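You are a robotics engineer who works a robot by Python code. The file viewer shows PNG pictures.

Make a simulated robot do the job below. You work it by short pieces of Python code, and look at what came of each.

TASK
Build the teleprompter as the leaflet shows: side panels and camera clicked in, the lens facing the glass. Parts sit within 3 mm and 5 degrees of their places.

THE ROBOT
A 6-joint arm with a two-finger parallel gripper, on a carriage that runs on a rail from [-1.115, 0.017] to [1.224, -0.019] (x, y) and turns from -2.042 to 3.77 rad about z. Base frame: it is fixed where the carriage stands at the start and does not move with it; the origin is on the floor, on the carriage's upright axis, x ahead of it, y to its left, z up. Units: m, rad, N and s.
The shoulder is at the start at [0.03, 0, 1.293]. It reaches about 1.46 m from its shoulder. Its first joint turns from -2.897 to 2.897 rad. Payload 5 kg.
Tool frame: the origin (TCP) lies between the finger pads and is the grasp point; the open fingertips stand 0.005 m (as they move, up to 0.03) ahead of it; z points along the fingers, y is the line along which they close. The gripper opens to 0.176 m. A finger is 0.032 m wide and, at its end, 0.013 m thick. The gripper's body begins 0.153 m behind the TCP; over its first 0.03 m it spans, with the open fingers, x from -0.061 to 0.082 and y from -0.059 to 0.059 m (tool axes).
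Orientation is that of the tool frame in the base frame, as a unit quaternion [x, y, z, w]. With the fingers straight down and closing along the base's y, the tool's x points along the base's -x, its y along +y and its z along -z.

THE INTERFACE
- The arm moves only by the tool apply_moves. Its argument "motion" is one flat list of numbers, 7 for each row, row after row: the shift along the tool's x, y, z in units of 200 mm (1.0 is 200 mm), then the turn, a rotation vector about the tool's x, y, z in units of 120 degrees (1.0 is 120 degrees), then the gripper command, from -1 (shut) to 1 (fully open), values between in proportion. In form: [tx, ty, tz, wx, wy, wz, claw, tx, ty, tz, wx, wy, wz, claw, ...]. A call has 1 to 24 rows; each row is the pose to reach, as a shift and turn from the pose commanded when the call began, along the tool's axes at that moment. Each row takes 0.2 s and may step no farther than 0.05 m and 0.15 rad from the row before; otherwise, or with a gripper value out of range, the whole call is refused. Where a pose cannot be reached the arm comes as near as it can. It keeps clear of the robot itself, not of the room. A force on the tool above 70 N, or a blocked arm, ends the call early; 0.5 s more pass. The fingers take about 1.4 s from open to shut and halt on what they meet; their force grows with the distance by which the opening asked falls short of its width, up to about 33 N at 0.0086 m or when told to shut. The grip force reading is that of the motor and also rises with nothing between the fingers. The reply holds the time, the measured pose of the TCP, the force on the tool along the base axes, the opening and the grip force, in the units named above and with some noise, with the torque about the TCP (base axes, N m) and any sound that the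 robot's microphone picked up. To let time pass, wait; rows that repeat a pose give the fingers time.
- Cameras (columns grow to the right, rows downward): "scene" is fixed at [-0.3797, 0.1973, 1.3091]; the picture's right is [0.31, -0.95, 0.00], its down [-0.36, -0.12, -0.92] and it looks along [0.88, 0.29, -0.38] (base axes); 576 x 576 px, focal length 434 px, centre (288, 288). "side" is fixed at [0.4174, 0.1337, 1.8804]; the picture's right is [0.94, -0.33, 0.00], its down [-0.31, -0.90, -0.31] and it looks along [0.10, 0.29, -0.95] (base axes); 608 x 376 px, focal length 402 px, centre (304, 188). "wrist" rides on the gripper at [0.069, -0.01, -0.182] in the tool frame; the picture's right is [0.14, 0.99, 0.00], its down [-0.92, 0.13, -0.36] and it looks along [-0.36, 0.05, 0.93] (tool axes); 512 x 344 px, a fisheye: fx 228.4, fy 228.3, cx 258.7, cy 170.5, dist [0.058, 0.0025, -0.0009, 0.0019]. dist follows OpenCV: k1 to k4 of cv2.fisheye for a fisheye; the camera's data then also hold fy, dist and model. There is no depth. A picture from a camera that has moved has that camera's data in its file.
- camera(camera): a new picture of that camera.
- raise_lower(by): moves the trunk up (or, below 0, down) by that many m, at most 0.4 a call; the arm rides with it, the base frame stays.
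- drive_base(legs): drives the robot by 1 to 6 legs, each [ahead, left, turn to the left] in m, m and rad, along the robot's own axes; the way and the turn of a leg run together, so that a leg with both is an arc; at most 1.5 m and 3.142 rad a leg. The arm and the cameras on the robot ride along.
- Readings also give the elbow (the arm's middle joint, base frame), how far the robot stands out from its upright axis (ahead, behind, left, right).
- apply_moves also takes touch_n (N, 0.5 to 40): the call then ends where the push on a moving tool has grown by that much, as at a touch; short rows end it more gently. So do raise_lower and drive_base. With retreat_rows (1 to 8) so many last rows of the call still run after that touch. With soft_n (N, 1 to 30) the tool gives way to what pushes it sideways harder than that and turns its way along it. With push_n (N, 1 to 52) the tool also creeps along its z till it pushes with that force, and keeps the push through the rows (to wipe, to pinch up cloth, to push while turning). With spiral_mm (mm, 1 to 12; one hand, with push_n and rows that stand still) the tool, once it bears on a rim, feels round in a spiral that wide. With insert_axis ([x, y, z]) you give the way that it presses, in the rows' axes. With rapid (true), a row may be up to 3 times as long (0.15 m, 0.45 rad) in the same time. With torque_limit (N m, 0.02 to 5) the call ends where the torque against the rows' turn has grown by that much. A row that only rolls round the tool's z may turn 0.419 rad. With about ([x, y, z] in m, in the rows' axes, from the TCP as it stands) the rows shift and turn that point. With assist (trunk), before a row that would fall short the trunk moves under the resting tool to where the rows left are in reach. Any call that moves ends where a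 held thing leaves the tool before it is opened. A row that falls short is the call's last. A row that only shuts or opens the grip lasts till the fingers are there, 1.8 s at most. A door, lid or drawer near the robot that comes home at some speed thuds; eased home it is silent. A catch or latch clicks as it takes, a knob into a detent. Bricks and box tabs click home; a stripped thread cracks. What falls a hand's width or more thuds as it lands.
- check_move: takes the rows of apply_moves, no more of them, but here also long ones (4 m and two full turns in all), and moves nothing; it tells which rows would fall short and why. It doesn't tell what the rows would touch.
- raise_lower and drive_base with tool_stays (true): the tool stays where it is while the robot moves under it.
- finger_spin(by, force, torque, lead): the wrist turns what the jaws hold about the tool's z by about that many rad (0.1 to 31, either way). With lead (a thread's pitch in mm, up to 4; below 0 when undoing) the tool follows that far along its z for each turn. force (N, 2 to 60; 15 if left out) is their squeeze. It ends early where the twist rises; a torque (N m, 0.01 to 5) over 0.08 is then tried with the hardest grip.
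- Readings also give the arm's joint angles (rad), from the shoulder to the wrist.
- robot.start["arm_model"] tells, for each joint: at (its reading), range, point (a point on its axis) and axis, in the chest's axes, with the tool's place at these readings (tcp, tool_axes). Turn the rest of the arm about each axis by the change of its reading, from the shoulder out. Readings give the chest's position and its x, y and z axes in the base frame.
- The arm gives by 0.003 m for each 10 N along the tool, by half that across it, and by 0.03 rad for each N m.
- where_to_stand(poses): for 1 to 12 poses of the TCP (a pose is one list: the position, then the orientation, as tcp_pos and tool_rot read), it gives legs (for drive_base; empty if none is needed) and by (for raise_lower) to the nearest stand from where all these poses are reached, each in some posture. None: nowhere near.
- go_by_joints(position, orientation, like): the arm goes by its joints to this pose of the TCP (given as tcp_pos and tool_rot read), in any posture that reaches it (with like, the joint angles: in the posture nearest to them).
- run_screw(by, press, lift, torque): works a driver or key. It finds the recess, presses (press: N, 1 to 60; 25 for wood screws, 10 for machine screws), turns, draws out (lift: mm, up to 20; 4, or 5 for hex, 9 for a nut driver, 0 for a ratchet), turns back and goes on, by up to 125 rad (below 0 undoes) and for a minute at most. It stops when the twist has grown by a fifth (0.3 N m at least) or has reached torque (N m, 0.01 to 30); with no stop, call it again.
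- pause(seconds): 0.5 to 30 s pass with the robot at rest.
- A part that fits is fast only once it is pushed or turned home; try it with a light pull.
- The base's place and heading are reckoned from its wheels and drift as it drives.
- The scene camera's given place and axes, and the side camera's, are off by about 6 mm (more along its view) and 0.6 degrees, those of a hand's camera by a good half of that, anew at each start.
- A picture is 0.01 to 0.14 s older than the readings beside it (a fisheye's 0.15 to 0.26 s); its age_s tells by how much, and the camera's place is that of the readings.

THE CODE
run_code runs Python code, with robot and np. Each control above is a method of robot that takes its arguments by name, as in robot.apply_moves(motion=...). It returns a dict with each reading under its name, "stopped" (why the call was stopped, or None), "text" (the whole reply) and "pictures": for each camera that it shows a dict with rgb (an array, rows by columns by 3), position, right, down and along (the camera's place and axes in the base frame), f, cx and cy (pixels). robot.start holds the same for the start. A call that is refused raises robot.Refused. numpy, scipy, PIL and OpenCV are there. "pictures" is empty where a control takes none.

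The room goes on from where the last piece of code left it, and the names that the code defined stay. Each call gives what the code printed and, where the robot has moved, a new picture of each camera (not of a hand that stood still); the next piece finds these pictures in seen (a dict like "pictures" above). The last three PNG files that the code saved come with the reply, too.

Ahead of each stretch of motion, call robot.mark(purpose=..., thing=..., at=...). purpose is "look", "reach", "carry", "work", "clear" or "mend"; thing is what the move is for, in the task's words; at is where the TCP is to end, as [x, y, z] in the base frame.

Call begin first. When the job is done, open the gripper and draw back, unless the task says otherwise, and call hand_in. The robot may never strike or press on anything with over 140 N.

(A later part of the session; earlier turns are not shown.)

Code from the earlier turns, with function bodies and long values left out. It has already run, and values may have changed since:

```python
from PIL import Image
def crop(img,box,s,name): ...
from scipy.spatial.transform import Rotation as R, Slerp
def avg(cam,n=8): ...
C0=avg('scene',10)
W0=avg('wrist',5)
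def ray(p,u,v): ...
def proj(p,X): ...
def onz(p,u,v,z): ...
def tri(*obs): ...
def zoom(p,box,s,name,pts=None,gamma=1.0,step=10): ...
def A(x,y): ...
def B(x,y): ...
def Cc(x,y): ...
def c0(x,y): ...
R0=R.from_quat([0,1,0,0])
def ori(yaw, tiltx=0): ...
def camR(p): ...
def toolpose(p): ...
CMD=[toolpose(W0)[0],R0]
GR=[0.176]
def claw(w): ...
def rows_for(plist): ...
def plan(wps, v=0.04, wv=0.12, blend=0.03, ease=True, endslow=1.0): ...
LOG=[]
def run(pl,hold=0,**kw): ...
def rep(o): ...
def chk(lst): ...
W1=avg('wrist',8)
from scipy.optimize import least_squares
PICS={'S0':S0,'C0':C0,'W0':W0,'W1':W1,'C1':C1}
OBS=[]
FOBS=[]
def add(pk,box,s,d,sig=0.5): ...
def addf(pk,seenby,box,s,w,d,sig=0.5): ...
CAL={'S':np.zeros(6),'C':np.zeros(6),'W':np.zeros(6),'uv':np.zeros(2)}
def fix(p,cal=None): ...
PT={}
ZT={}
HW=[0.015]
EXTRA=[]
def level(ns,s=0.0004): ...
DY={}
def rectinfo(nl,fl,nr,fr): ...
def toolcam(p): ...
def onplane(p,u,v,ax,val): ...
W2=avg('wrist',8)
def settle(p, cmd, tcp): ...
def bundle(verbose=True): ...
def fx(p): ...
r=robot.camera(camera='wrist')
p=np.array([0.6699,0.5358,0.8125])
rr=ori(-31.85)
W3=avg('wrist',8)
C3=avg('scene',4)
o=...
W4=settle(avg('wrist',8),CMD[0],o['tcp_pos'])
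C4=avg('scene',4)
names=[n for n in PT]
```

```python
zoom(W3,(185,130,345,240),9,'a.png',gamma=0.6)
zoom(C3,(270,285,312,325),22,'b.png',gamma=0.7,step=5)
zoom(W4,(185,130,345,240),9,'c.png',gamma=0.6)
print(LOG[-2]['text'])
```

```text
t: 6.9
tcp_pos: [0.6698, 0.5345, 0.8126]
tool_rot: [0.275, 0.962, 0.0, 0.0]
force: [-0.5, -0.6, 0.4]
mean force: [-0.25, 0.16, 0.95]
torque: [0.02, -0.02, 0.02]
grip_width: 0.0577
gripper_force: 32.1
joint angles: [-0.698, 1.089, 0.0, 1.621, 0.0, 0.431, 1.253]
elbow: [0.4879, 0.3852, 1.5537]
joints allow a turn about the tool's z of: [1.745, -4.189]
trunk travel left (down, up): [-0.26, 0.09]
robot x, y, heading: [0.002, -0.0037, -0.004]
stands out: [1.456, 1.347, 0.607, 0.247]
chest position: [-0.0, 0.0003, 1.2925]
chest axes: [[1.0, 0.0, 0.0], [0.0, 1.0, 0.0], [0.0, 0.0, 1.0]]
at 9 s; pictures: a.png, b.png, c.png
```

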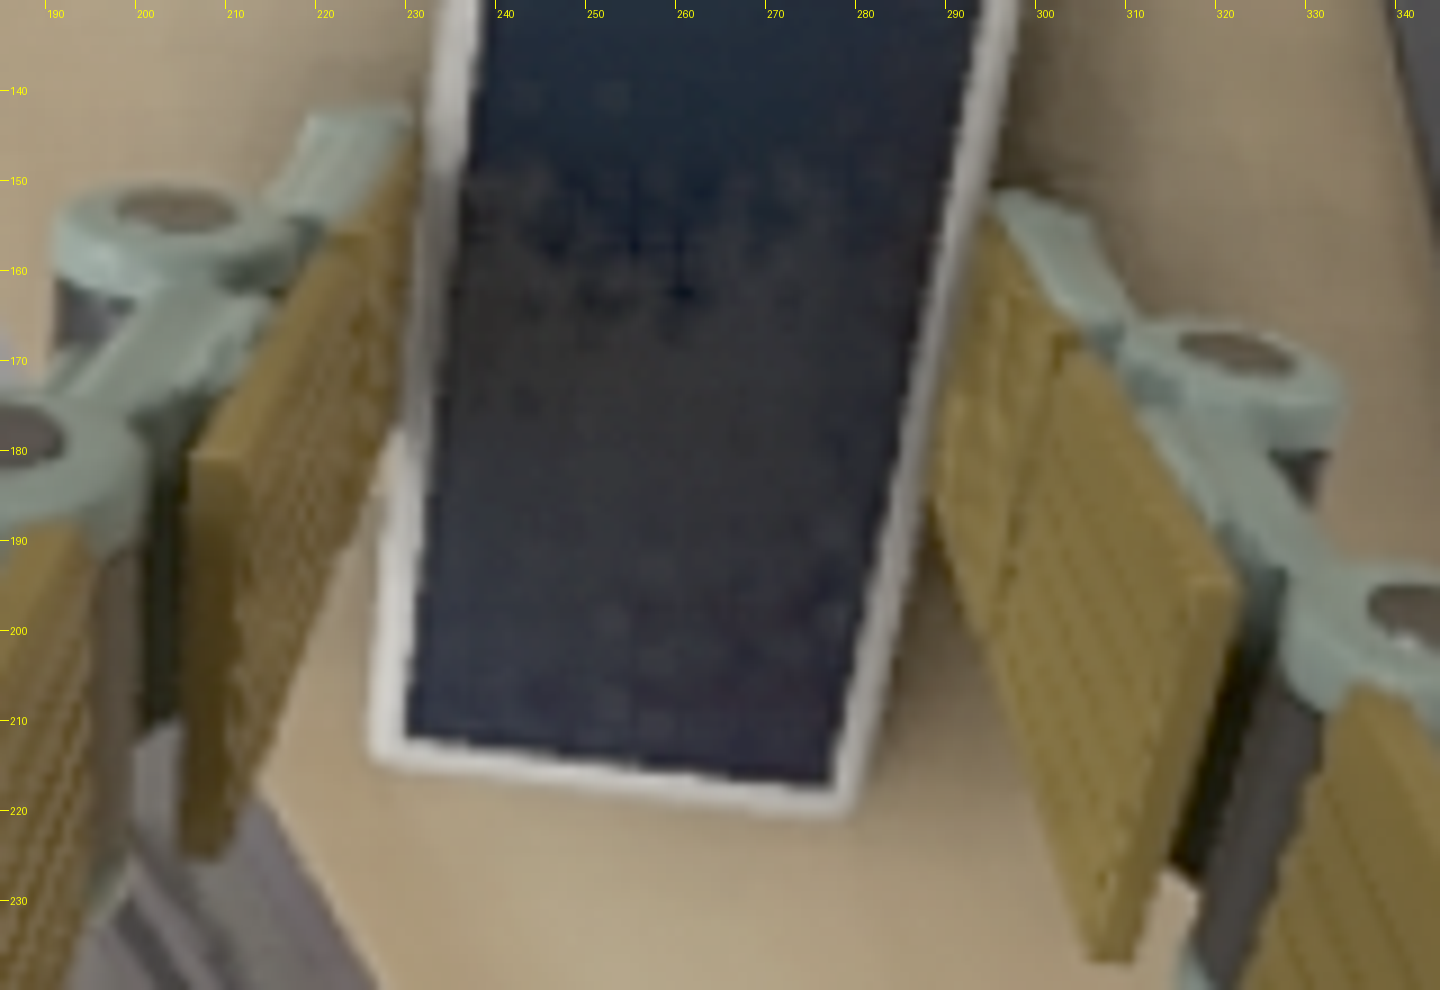

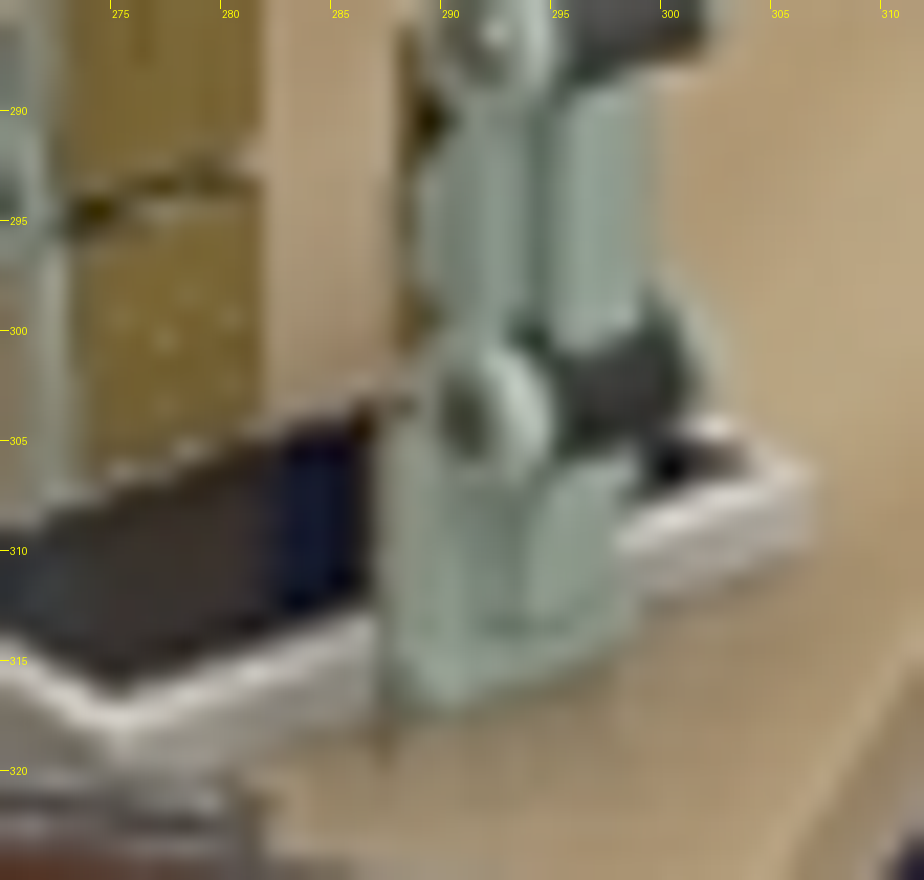

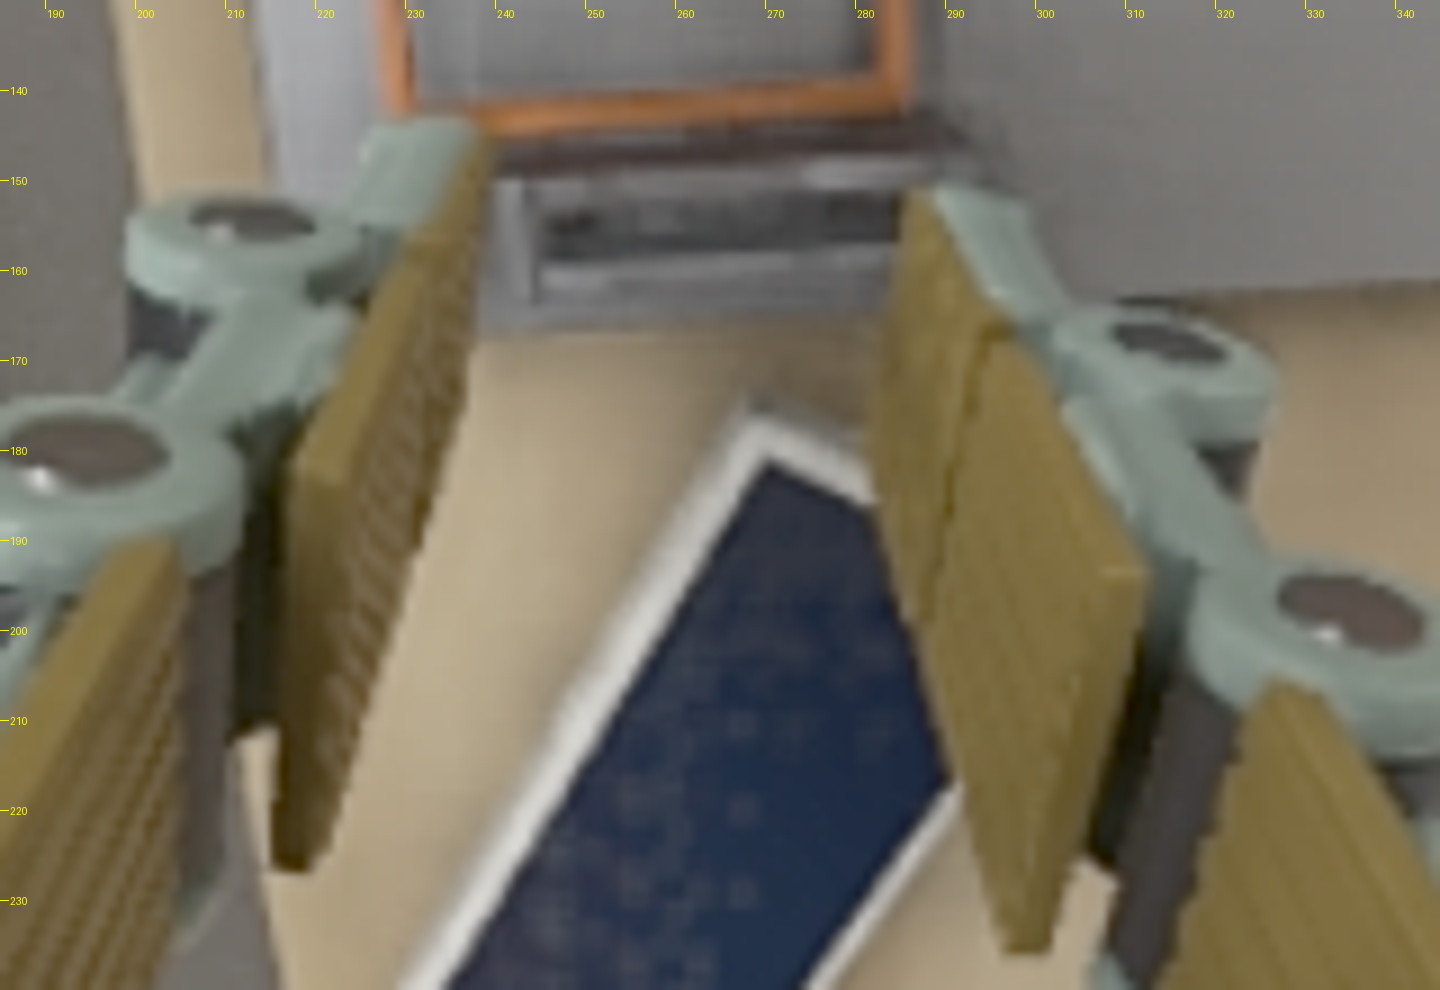

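```python
tp,tr=toolpose(W3); F=fx(C3)
pts=[]
for zt in (0.029,):
    for sx in (1,-1):
        for y in (-0.029,-0.042,0.029): pts.append(tp+tr.apply([sx*0.016,y,zt]))
c=np.array([0.6699,0.5358,0]); rz=R.from_euler('z',-31.85,degrees=True)
for z in (0.7913,0.779):
    for sx,sy in ((-1,-1),(1,-1),(-1,1)): pts.append(c+rz.apply([sx*0.0577,sy*0.029,z]))
zoom(C3,(255,290,315,325),22,'a.png',gamma=0.7,step=5,pts=proj(F,np.array(pts)))
zoom(C0,(255,290,315,325),22,'b.png',gamma=0.7,step=5,pts=proj(F,np.array(pts[6:])))
tp,tr=toolpose(W4); pts=[]
for sx in (1,-1):
    for y in (-0.022,-0.035,0.022,0.035): pts.append(tp+tr.apply([sx*0.016,y,0.029]))
zoom(C4,(245,285,305,325),22,'c.png',gamma=0.7,step=5,pts=proj(F,np.array(pts)))
```

```text
at 9 s; pictures: a.png, b.png, c.png
```

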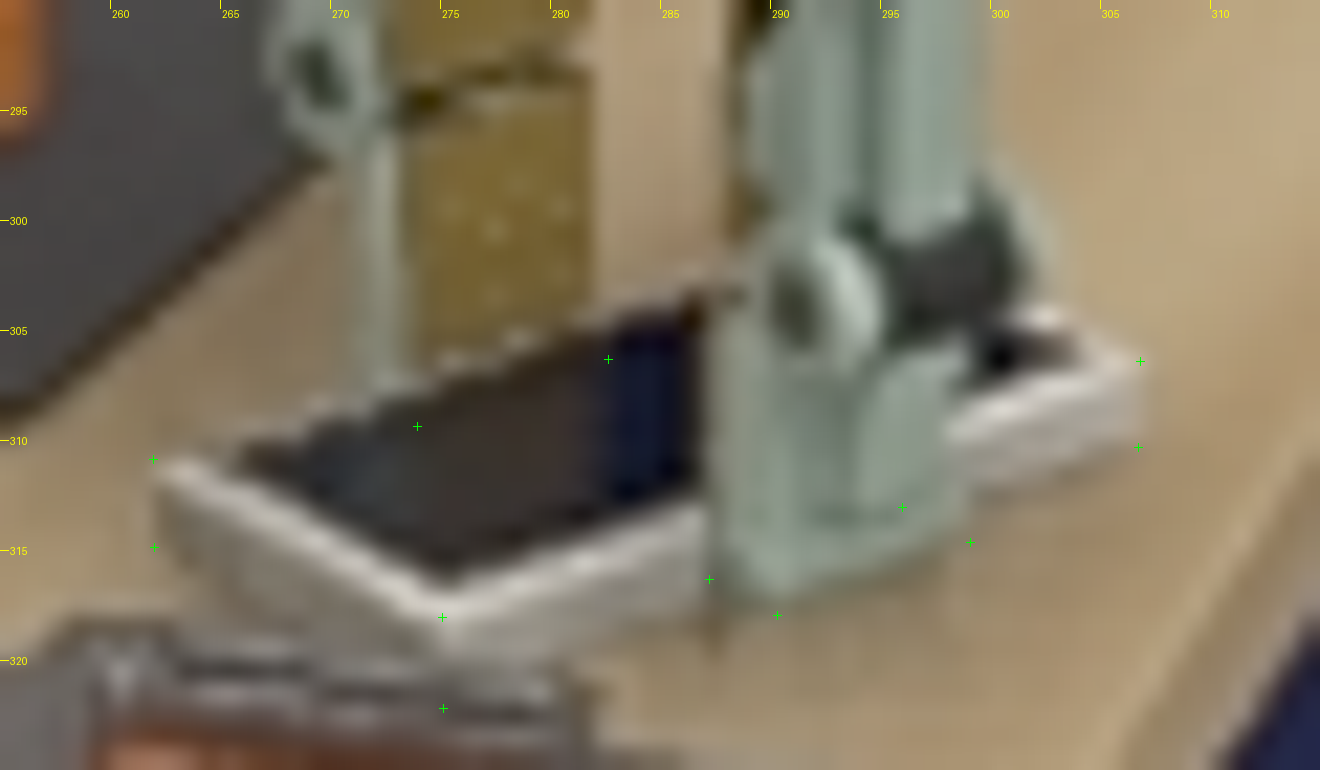

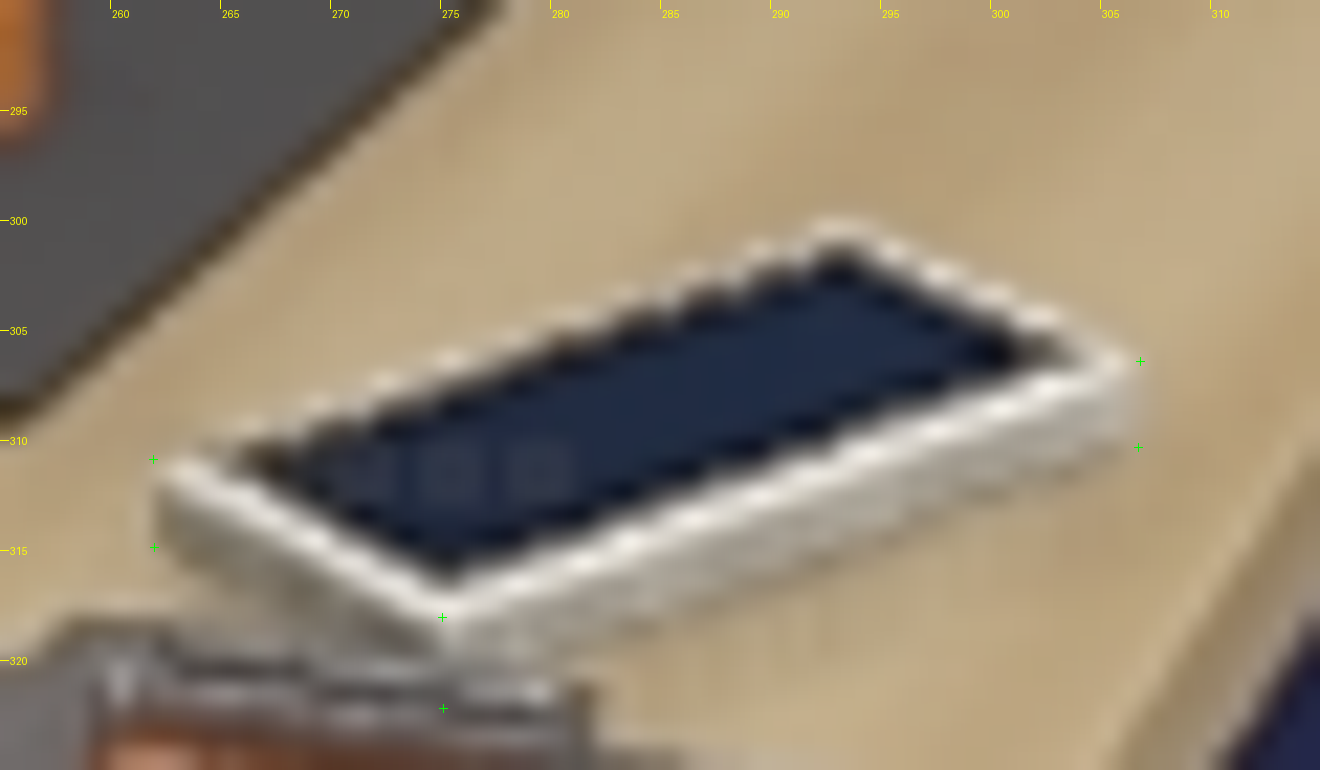

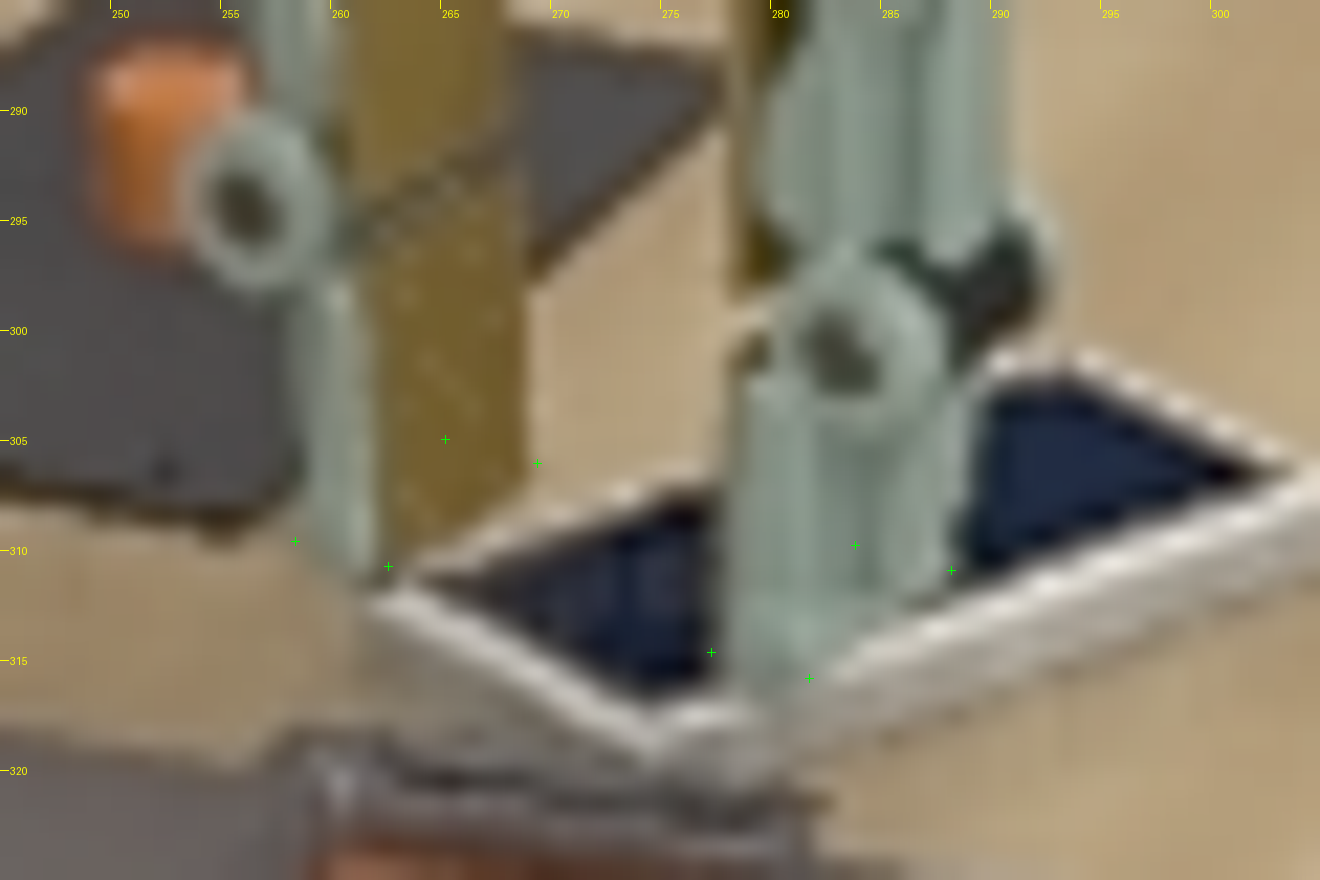

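```python
W4=avg('wrist',8); PICS['W4']=W4; print(toolpose(W4)[0].round(4),np.degrees((toolpose(W4)[1]*R0.inv()).as_rotvec()).round(2),CMD[0].round(4),np.degrees((CMD[1]*R0.inv()).as_rotvec()).round(2))
names=[n for n in PT]
zoom(W4,(190,0,400,170),7,'a.png',pts=proj(fx(W4),np.array([PT[n] for n in names])),gamma=0.8)
zoom(W4,(215,160,415,300),7,'b.png',pts=proj(fx(W4),np.array([PT[n] for n in names])),gamma=0.8)
im=Image.fromarray(W4['rgb']).crop((400,0,512,310)).resize((112*5,310*5),Image.LANCZOS).rotate(90,expand=True); im.save('c.png')
```

```text
[0.5688 0.5333 0.8614] [ 1.000e-02 -7.500e-01 -1.268e+01] [0.5688 0.5333 0.8614] [ 1.000e-02 -7.500e-01 -1.268e+01]
at 9 s; pictures: a.png, b.png, c.png
```

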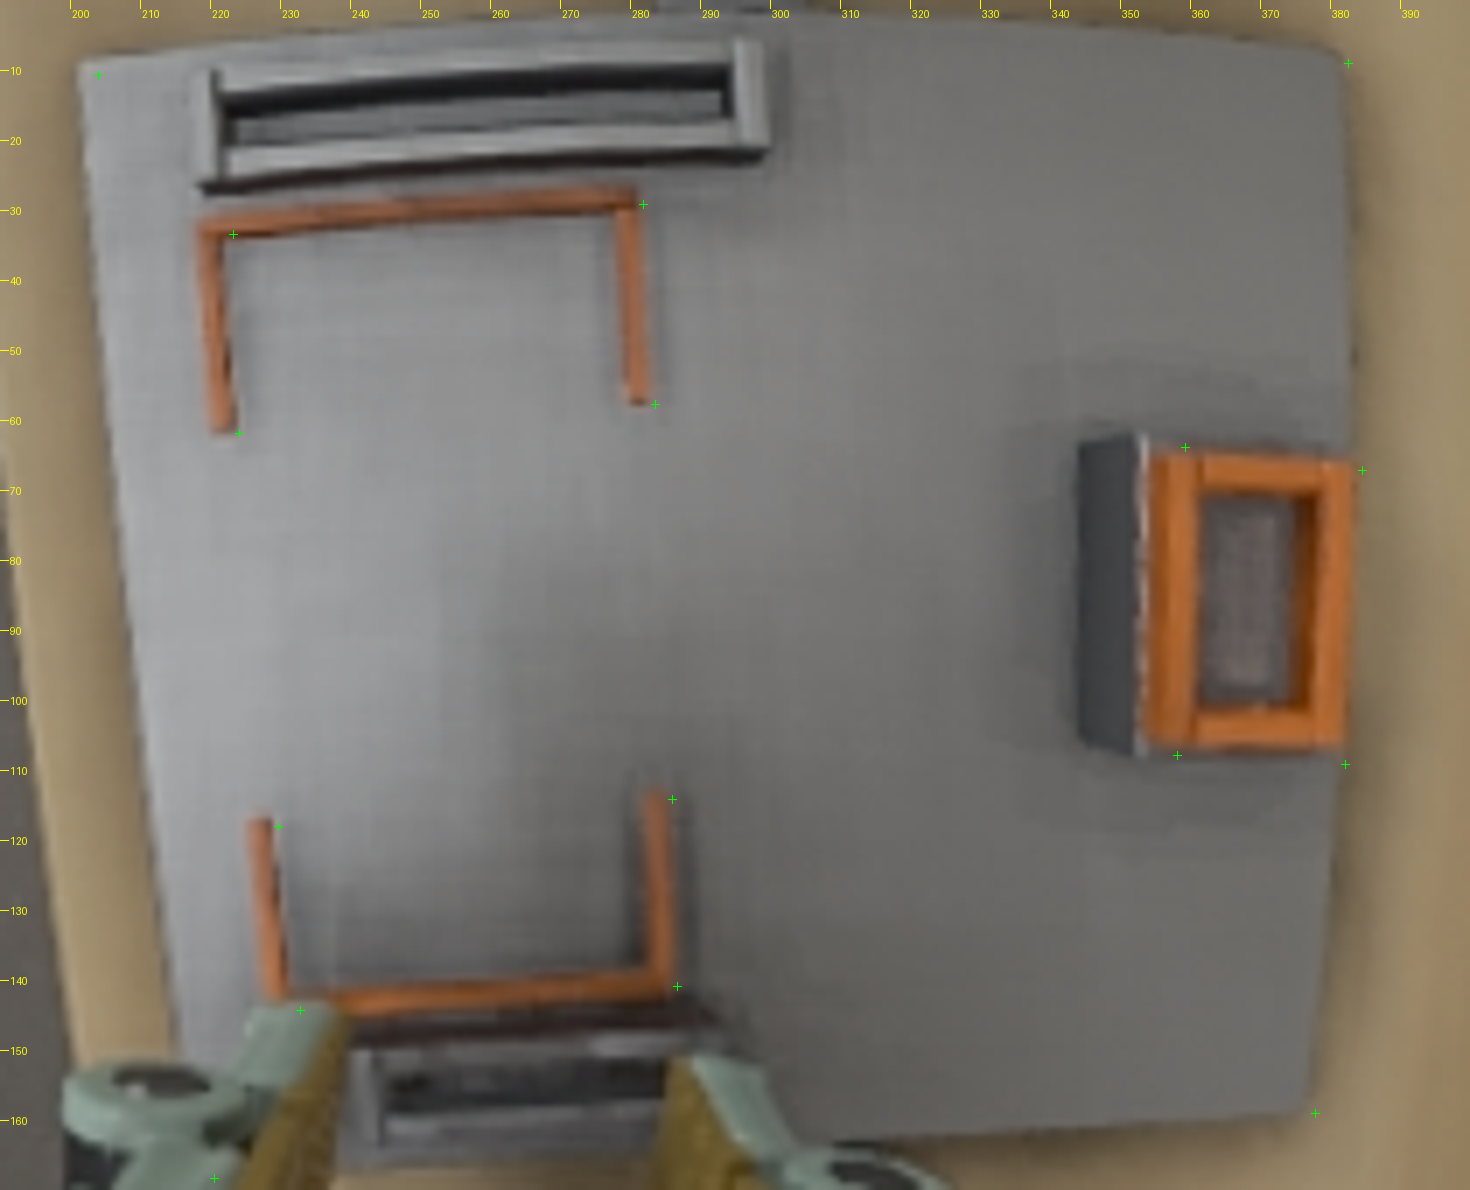

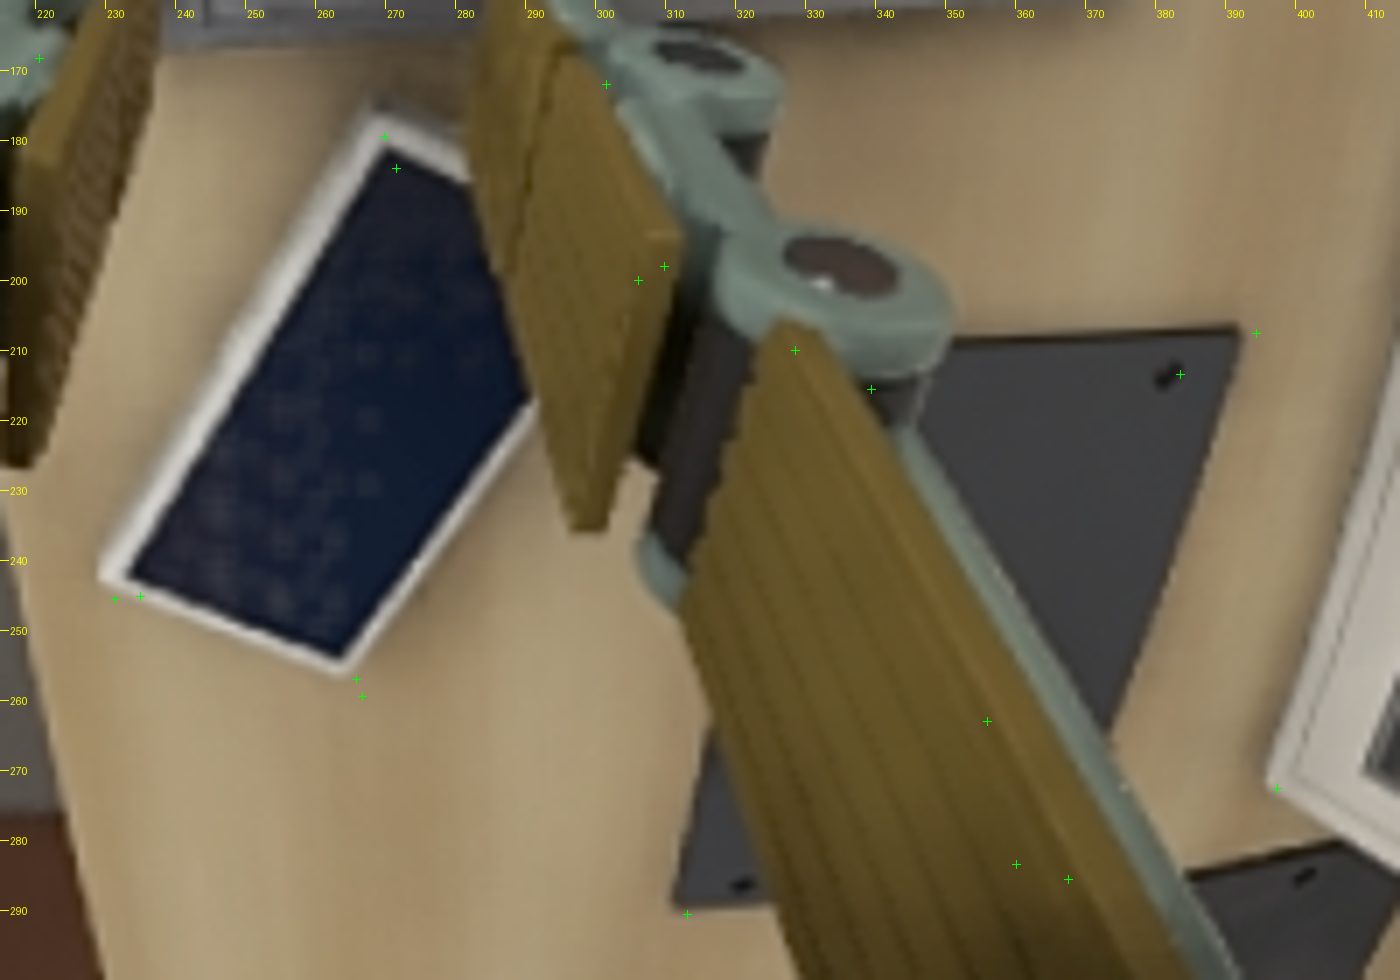

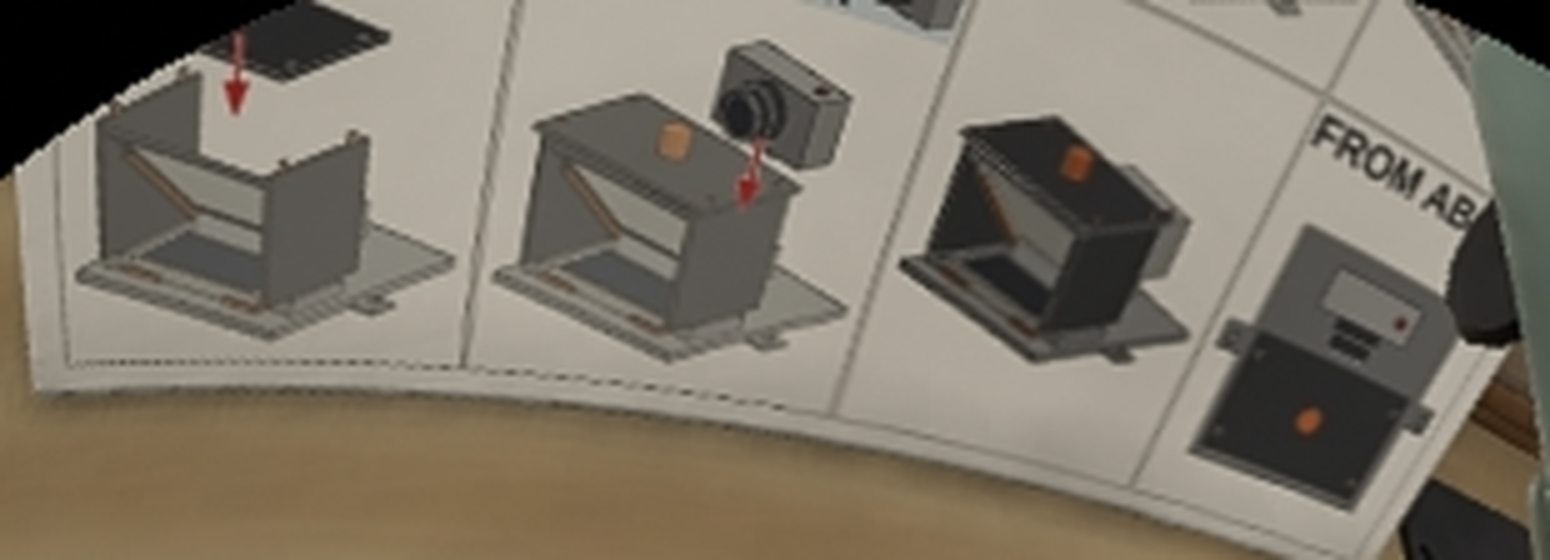

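```python
import inspect
W4['position']=W4['position']+np.array([-0.00005,0.00065,-0.00075]); W4['sig']=0.001
add('W4',(190,0),7,{'base near-left':(78,62),'base far-left':(1338,50),'base far-right':(1311,1110),'trayL near':(209,229),'trayL far':(626,197),'trayL near tip':(223,430),'trayL far tip':(639,400),'trayR near tip':(260,820),'trayR far tip':(657,792),'trayR far':(661,982),
 'shoe fl':(1359,460),'shoe fr':(1345,744),'shoe nl':(1172,453),'shoe nr':(1166,742)},0.4)
add('W4',(215,160),7,{'lid fl':(1242,331),'hole fl':(1167,376),'lid nr':(671,908),'hole nr':(742,884),'leaf br':(1267,787)},0.4)
add('W4',(0,0),3,{'leaf bl':(1301,19)},0.6)
add('S0',(135,60),5,{'hole nr':(1216,288),'hole fr':(1182,192)},0.5)
addf('W4','W4',(185,130),9,0.044,{(1,-1):(492,135),(1,1):(905,195),(-1,1):(868,455)},0.6)
_src=None
def bundle(verbose=True):
    from collections import Counter
    cnt=Counter(o[0] for o in OBS); names=[n for n in cnt if cnt[n]>=2]
    ws=sorted(set(f[2] for f in FOBS)); nw=len(ws); wk=[k for k in PICS if k[0]=='W']; nk=len(wk); n0=19+2*nw; n1=n0+3*nk
    X0=[PT[n] if n in PT else tri(*[(fix(PICS[o[1]]),o[2],o[3]) for o in OBS if o[0]==n])[0] for n in names]
    x0=np.r_[CAL['S'],CAL['C'],CAL['W'],HW[0],[ZT.get(w,0.02) for w in ws],[DY.get(w,0.0) for w in ws],np.ravel([PICS[k].get('off',np.zeros(3)) for k in wk]),np.ravel(X0)]
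    idx={n:i for i,n in enumerate(names)}; ob=[o for o in OBS if o[0] in idx]
    grp={k:[i for i,o in enumerate(ob) if o[1]==k] for k in PICS}
    UV=np.array([[o[2],o[3]] for o in ob]); SG=np.array([o[4] for o in ob]); PI=np.array([idx[o[0]] for o in ob])
    TP={k:toolpose(PICS[k]) for k in wk}; cache={}; osig=np.repeat([PICS[k].get('sig',0.0004) for k in wk],3)
    def res(x,full=False):
        cal={'S':x[:6],'C':x[6:12],'W':x[12:18]}; hw=x[18]; zt=dict(zip(ws,x[19:19+nw])); dy=dict(zip(ws,x[19+nw:n0])); off=dict(zip(wk,x[n0:n1].reshape(-1,3))); X=x[n1:].reshape(-1,3)
        key=x[:n1].tobytes()
        if key not in cache:
            if len(cache)>300: cache.clear()
            F={k:fix(p,cal) for k,p in PICS.items()}
            for k in wk: F[k]['position']=F[k]['position']+off[k]
            cache[key]=(F,np.array([proj(F[sb],TP[pk][0]+off[pk]+TP[pk][1].apply([sx*hw,sy*(w/2+dy[w]),zt[w]]))-[u,v] for pk,sb,w,sx,sy,u,v,sg in FOBS]))
        F,ef=cache[key]; e=np.zeros((len(ob),2))
        for k,g in grp.items():
            if g: e[g]=proj(F[k],X[PI[g]])-UV[g]
        if full: return e,ef
        pr=np.r_[x[:3]/[.005,.005,.009],x[3:6]/0.009,x[6:9]/[.005,.005,.009],x[9:12]/0.009,x[12:15]/[.003,.003,.005],x[15:18]/0.005,(hw-0.0155)/0.001,(zt[0.176]-0.005)/0.0015,x[19+nw:n0]/0.003,x[n0:n1]/osig]
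        ex=[f(lambda n:X[idx[n]]) for f in EXTRA]
        return np.r_[(e/SG[:,None]).ravel(),(ef/np.array([f[7] for f in FOBS])[:,None]).ravel(),pr,np.concatenate([np.atleast_1d(a) for a in ex]) if ex else []]
    s=least_squares(res,x0,loss='soft_l1',f_scale=1.5,x_scale=0.001,max_nfev=20); x=s.x
    CAL['S'],CAL['C'],CAL['W']=x[:6],x[6:12],x[12:18]; HW[0]=x[18]; ZT.update(zip(ws,x[19:19+nw])); DY.update(zip(ws,x[19+nw:n0]))
    for k,d in zip(wk,x[n0:n1].reshape(-1,3)): PICS[k]['off']=d
    for n,X in zip(names,x[n1:].reshape(-1,3)): PT[n]=X
    e,ef=res(x,True); cov=np.linalg.inv(s.jac.T@s.jac); sd=np.sqrt(np.diag(cov))
    for k in 'SCW': print(k,(CAL[k][:3]*1000).round(1),np.degrees(CAL[k][3:]).round(2))
    print('W sd',(sd[12:15]*1000).round(1),np.degrees(sd[15:18]).round(2),'off',{k:(PICS[k]['off']*1000).round(1).tolist() for k in wk})
    print('hw',round(HW[0],4),'zt',{k:round(float(v),4) for k,v in ZT.items()},'dy',{k:round(float(v),4) for k,v in DY.items()},'rms',{k:round(float(np.sqrt((e[g]**2).mean())),2) for k,g in grp.items() if g})
    print('finger rms',np.sqrt((ef**2).mean()).round(2))
    print('bad',[(o[0],o[1],ee.round(1).tolist()) for o,ee in zip(ob,e) if np.linalg.norm(ee)>2.2*o[4]])
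    for i,n in enumerate(names):
        if verbose is True or (verbose and any(n.startswith(a) for a in verbose)): print(n,PT[n].round(4),(sd[n1+3*i:n1+3+3*i]*1000).round(1))
bundle(['scr','tray','base','lid','shoe','hole'])
rectinfo('scr nl','scr fl','scr nr','scr fr'); rectinfo('trayL near','trayL far','trayR near','trayR far'); rectinfo('base near-left','base far-left','base near-right','base far-right')
zs=PT['scr nl'][2]
q=[onz(fx(W4),215+x/7,160+y/7,zs) for x,y in [(386,146),(124,576),(340,661)]]
print([ (a-PT[n]).round(4) for a,n in zip(q,['scr nl','scr nr','scr fr'])],(q[0]+q[2])/2,np.degrees(np.arctan2(*(q[1]-q[0])[[1,0]])))
```

```text
S [-1.3 -1.7 -7.6] [ 0.2  -0.33  0.05]
C [ 3.7 -1.2  1.4] [-0.06  0.52 -0.15]
W [-1.4 -4.2  1.2] [ 0.12 -0.12 -0.25]
W sd [0.3 0.7 2. ] [0.13 0.06 0.08] off {'W0': [-0.1, -0.0, -0.0], 'W1': [0.1, -0.4, -0.0], 'W2': [-0.2, -0.1, 0.1], 'W3': [0.1, 0.3, -0.2], 'W4': [1.1, 1.6, 0.5]}
hw 0.0155 zt {0.085: 0.0275, 0.176: 0.0049, 0.074: 0.0281, 0.044: 0.0286} dy {0.085: 0.0026, 0.176: 0.0, 0.074: 0.0004, 0.044: 0.0003} rms {'S0': 0.29, 'C0': 0.3, 'W0': 0.3, 'W1': 0.19, 'W2': 0.16, 'W3': 0.13, 'W4': 0.23}
finger rms 0.37
bad [('base far-right', 'W4', [-1.0, -0.0])]
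base near-left [0.406  0.4844 0.7841] [1.  0.7 2. ]
base near-right [0.5893 0.4825 0.7842] [0.7 0.5 2. ]
base far-right [0.5922 0.6811 0.7842] [0.7 0.7 2. ]
lid knob [0.7492 0.6625 0.803 ] [1.2 0.9 2.5]
lid nl [0.662  0.6179 0.7817] [0.7 0.5 2.1]
lid fl [0.6709 0.7213 0.7818] [0.8 0.9 2.1]
lid fr [0.8382 0.7082 0.7819] [1.1 0.9 2.1]
lid nr [0.8279 0.6034 0.7818] [1.3 0.9 2.1]
shoe nl [0.4804 0.6359 0.8198] [0.9 1.3 3.2]
shoe fl [0.4805 0.6648 0.8209] [0.9 1.7 3.3]
shoe fr [0.5216 0.6629 0.8214] [1.  1.9 3.6]
shoe nr [0.521  0.6339 0.8218] [0.9 1.4 3.4]
base screwR [0.6035 0.581  0.7806] [0.6 0.5 2.3]
trayR near tip [0.5289 0.5016 0.7893] [0.7 0.5 2. ]
trayR far tip [0.5297 0.5636 0.7892] [0.7 0.5 2. ]
trayR near [0.5593 0.5016 0.7893] [0.7 0.5 2. ]
trayR far [0.5601 0.5629 0.7896] [0.7 0.4 2. ]
scr nl [0.6115 0.5426 0.7913] [0.7 0.4 2.1]
scr fl [0.6376 0.5848 0.7912] [0.7 0.5 2.1]
scr nr [0.7025 0.4864 0.7915] [0.7 0.5 2.1]
scr fr [0.7284 0.5281 0.7913] [0.8 0.5 2.1]
hole nl [0.6728 0.6344 0.7819] [0.7 0.6 2.1]
hole fl [0.6786 0.7042 0.7819] [0.8 0.8 2.1]
hole fr [0.8277 0.6913 0.7819] [1.1 0.8 2.1]
base far-left [0.4091 0.685  0.7842] [1.  1.  2.1]
base screwL [0.3955 0.5831 0.7807] [1.4 1.7 2.4]
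trayL near [0.437  0.5033 0.7893] [0.9 0.7 2. ]
trayL far [0.4379 0.5652 0.7893] [0.9 0.7 2. ]
trayL near tip [0.468  0.5023 0.7894] [0.9 0.6 2. ]
trayL far tip [0.4691 0.5649 0.7895] [0.9 0.7 2. ]
hole nr [0.821  0.6207 0.7814] [2.5 1.1 3.1]
centre [0.67   0.5355 0.7913] len 0.107 0.0494 yaw -31.83 -31.75
centre [0.4986 0.5333 0.7894] len 0.1222 0.0617 yaw -0.93 -0.78
centre [0.4992 0.5833 0.7842] len 0.1832 0.1996 yaw -0.92 -0.86
[array([-0.0034,  0.0011,  0.    ]), array([-0.0045,  0.0001, -0.0001]), array([-0.0046, -0.0005,  0.0001])] [0.66599336 0.53563845 0.79134959] -32.458342182757356
at 9 s; pictures: none, as the robot has not moved
```

```python
def gsteps(pl,w0,minstep=0.004):
    # hold the opening till it differs by at least minstep (small changes make the jaws flutter)
    out=[]; cur=w0; wf=pl[-1][2]
    for p,r,w in pl:
        if abs(w-wf)<minstep and abs(cur-wf)>1e-9: cur=wf
        elif abs(w-cur)>=minstep: cur=w
        out.append((p,r,cur))
    return out
def go(wps,hold=0,v=0.04,wv=0.12,blend=0.03,ease=True,**kw):
    return run(gsteps(plan(wps,v=v,wv=wv,blend=blend,ease=ease),GR[0]),hold=hold,**kw)
CMD[0]=toolpose(W4)[0]+W4['off']
robot.mark(purpose='mend',thing='phone',at=[0.666,0.5356,0.807])
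rr=ori(-32.4)
o=go([([0.662,0.5356,0.852],rr,0.072),([0.666,0.5356,0.812],rr,0.072)],v=0.03,blend=0.02)
print(o['tcp_pos'],o['force'],o['grip_width'])
o=run([([0.666,0.5356,0.812-0.002*i],rr,0.072) for i in range(1,6)],touch_n=3)
rep(o)
W5=avg('wrist',6); C5=avg('scene',4)
zoom(W5,(140,0,380,240),6,'a.png')
zoom(C5,(255,290,315,325),22,'b.png',gamma=0.7,step=5)
```

```text
[0.6651, 0.5349, 0.812] [0.1, -0.7, -0.1] 0.0718
STOPPED stopped in row 3: the force on the tool changed by as much as was asked; the commanded pose now lies on the row's line, as far along as the tool got
t: 11.7
tcp_pos: [0.6644, 0.5358, 0.8106]
tool_rot: [0.28, 0.96, 0.001, 0.001]
force: [-0.1, -0.2, 0.0]
torque: [0.0, 0.0, -0.01]
grip_width: 0.0718
gripper_force: 0.0
joint angles: [-0.702, 1.089, 0.0, 1.634, -0.002, 0.415, 1.272]
elbow: [0.4843, 0.3847, 1.5522]
joints allow a turn about the tool's z of: [1.745, -4.189]
trunk travel left (down, up): [-0.26, 0.09]
robot x, y, heading: [0.002, -0.0037, -0.004]
stands out: [1.456, 1.347, 0.606, 0.247]
chest position: [-0.0004, 0.0007, 1.2931]
chest axes: [[1.0, 0.0001, 0.0], [-0.0001, 1.0, 0.0], [0.0, 0.0, 1.0]]
stopped in row 3: the force on the tool changed by as much as was asked; the commanded pose now lies on the row's line, as far along as the tool got
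camTCP [0.6653 0.5351 0.8094] cmd [0.6653 0.5351 0.8094] rot err deg [0. 0. 0.]
at 12 s; pictures: scene, wrist, side, a.png, b.png
```

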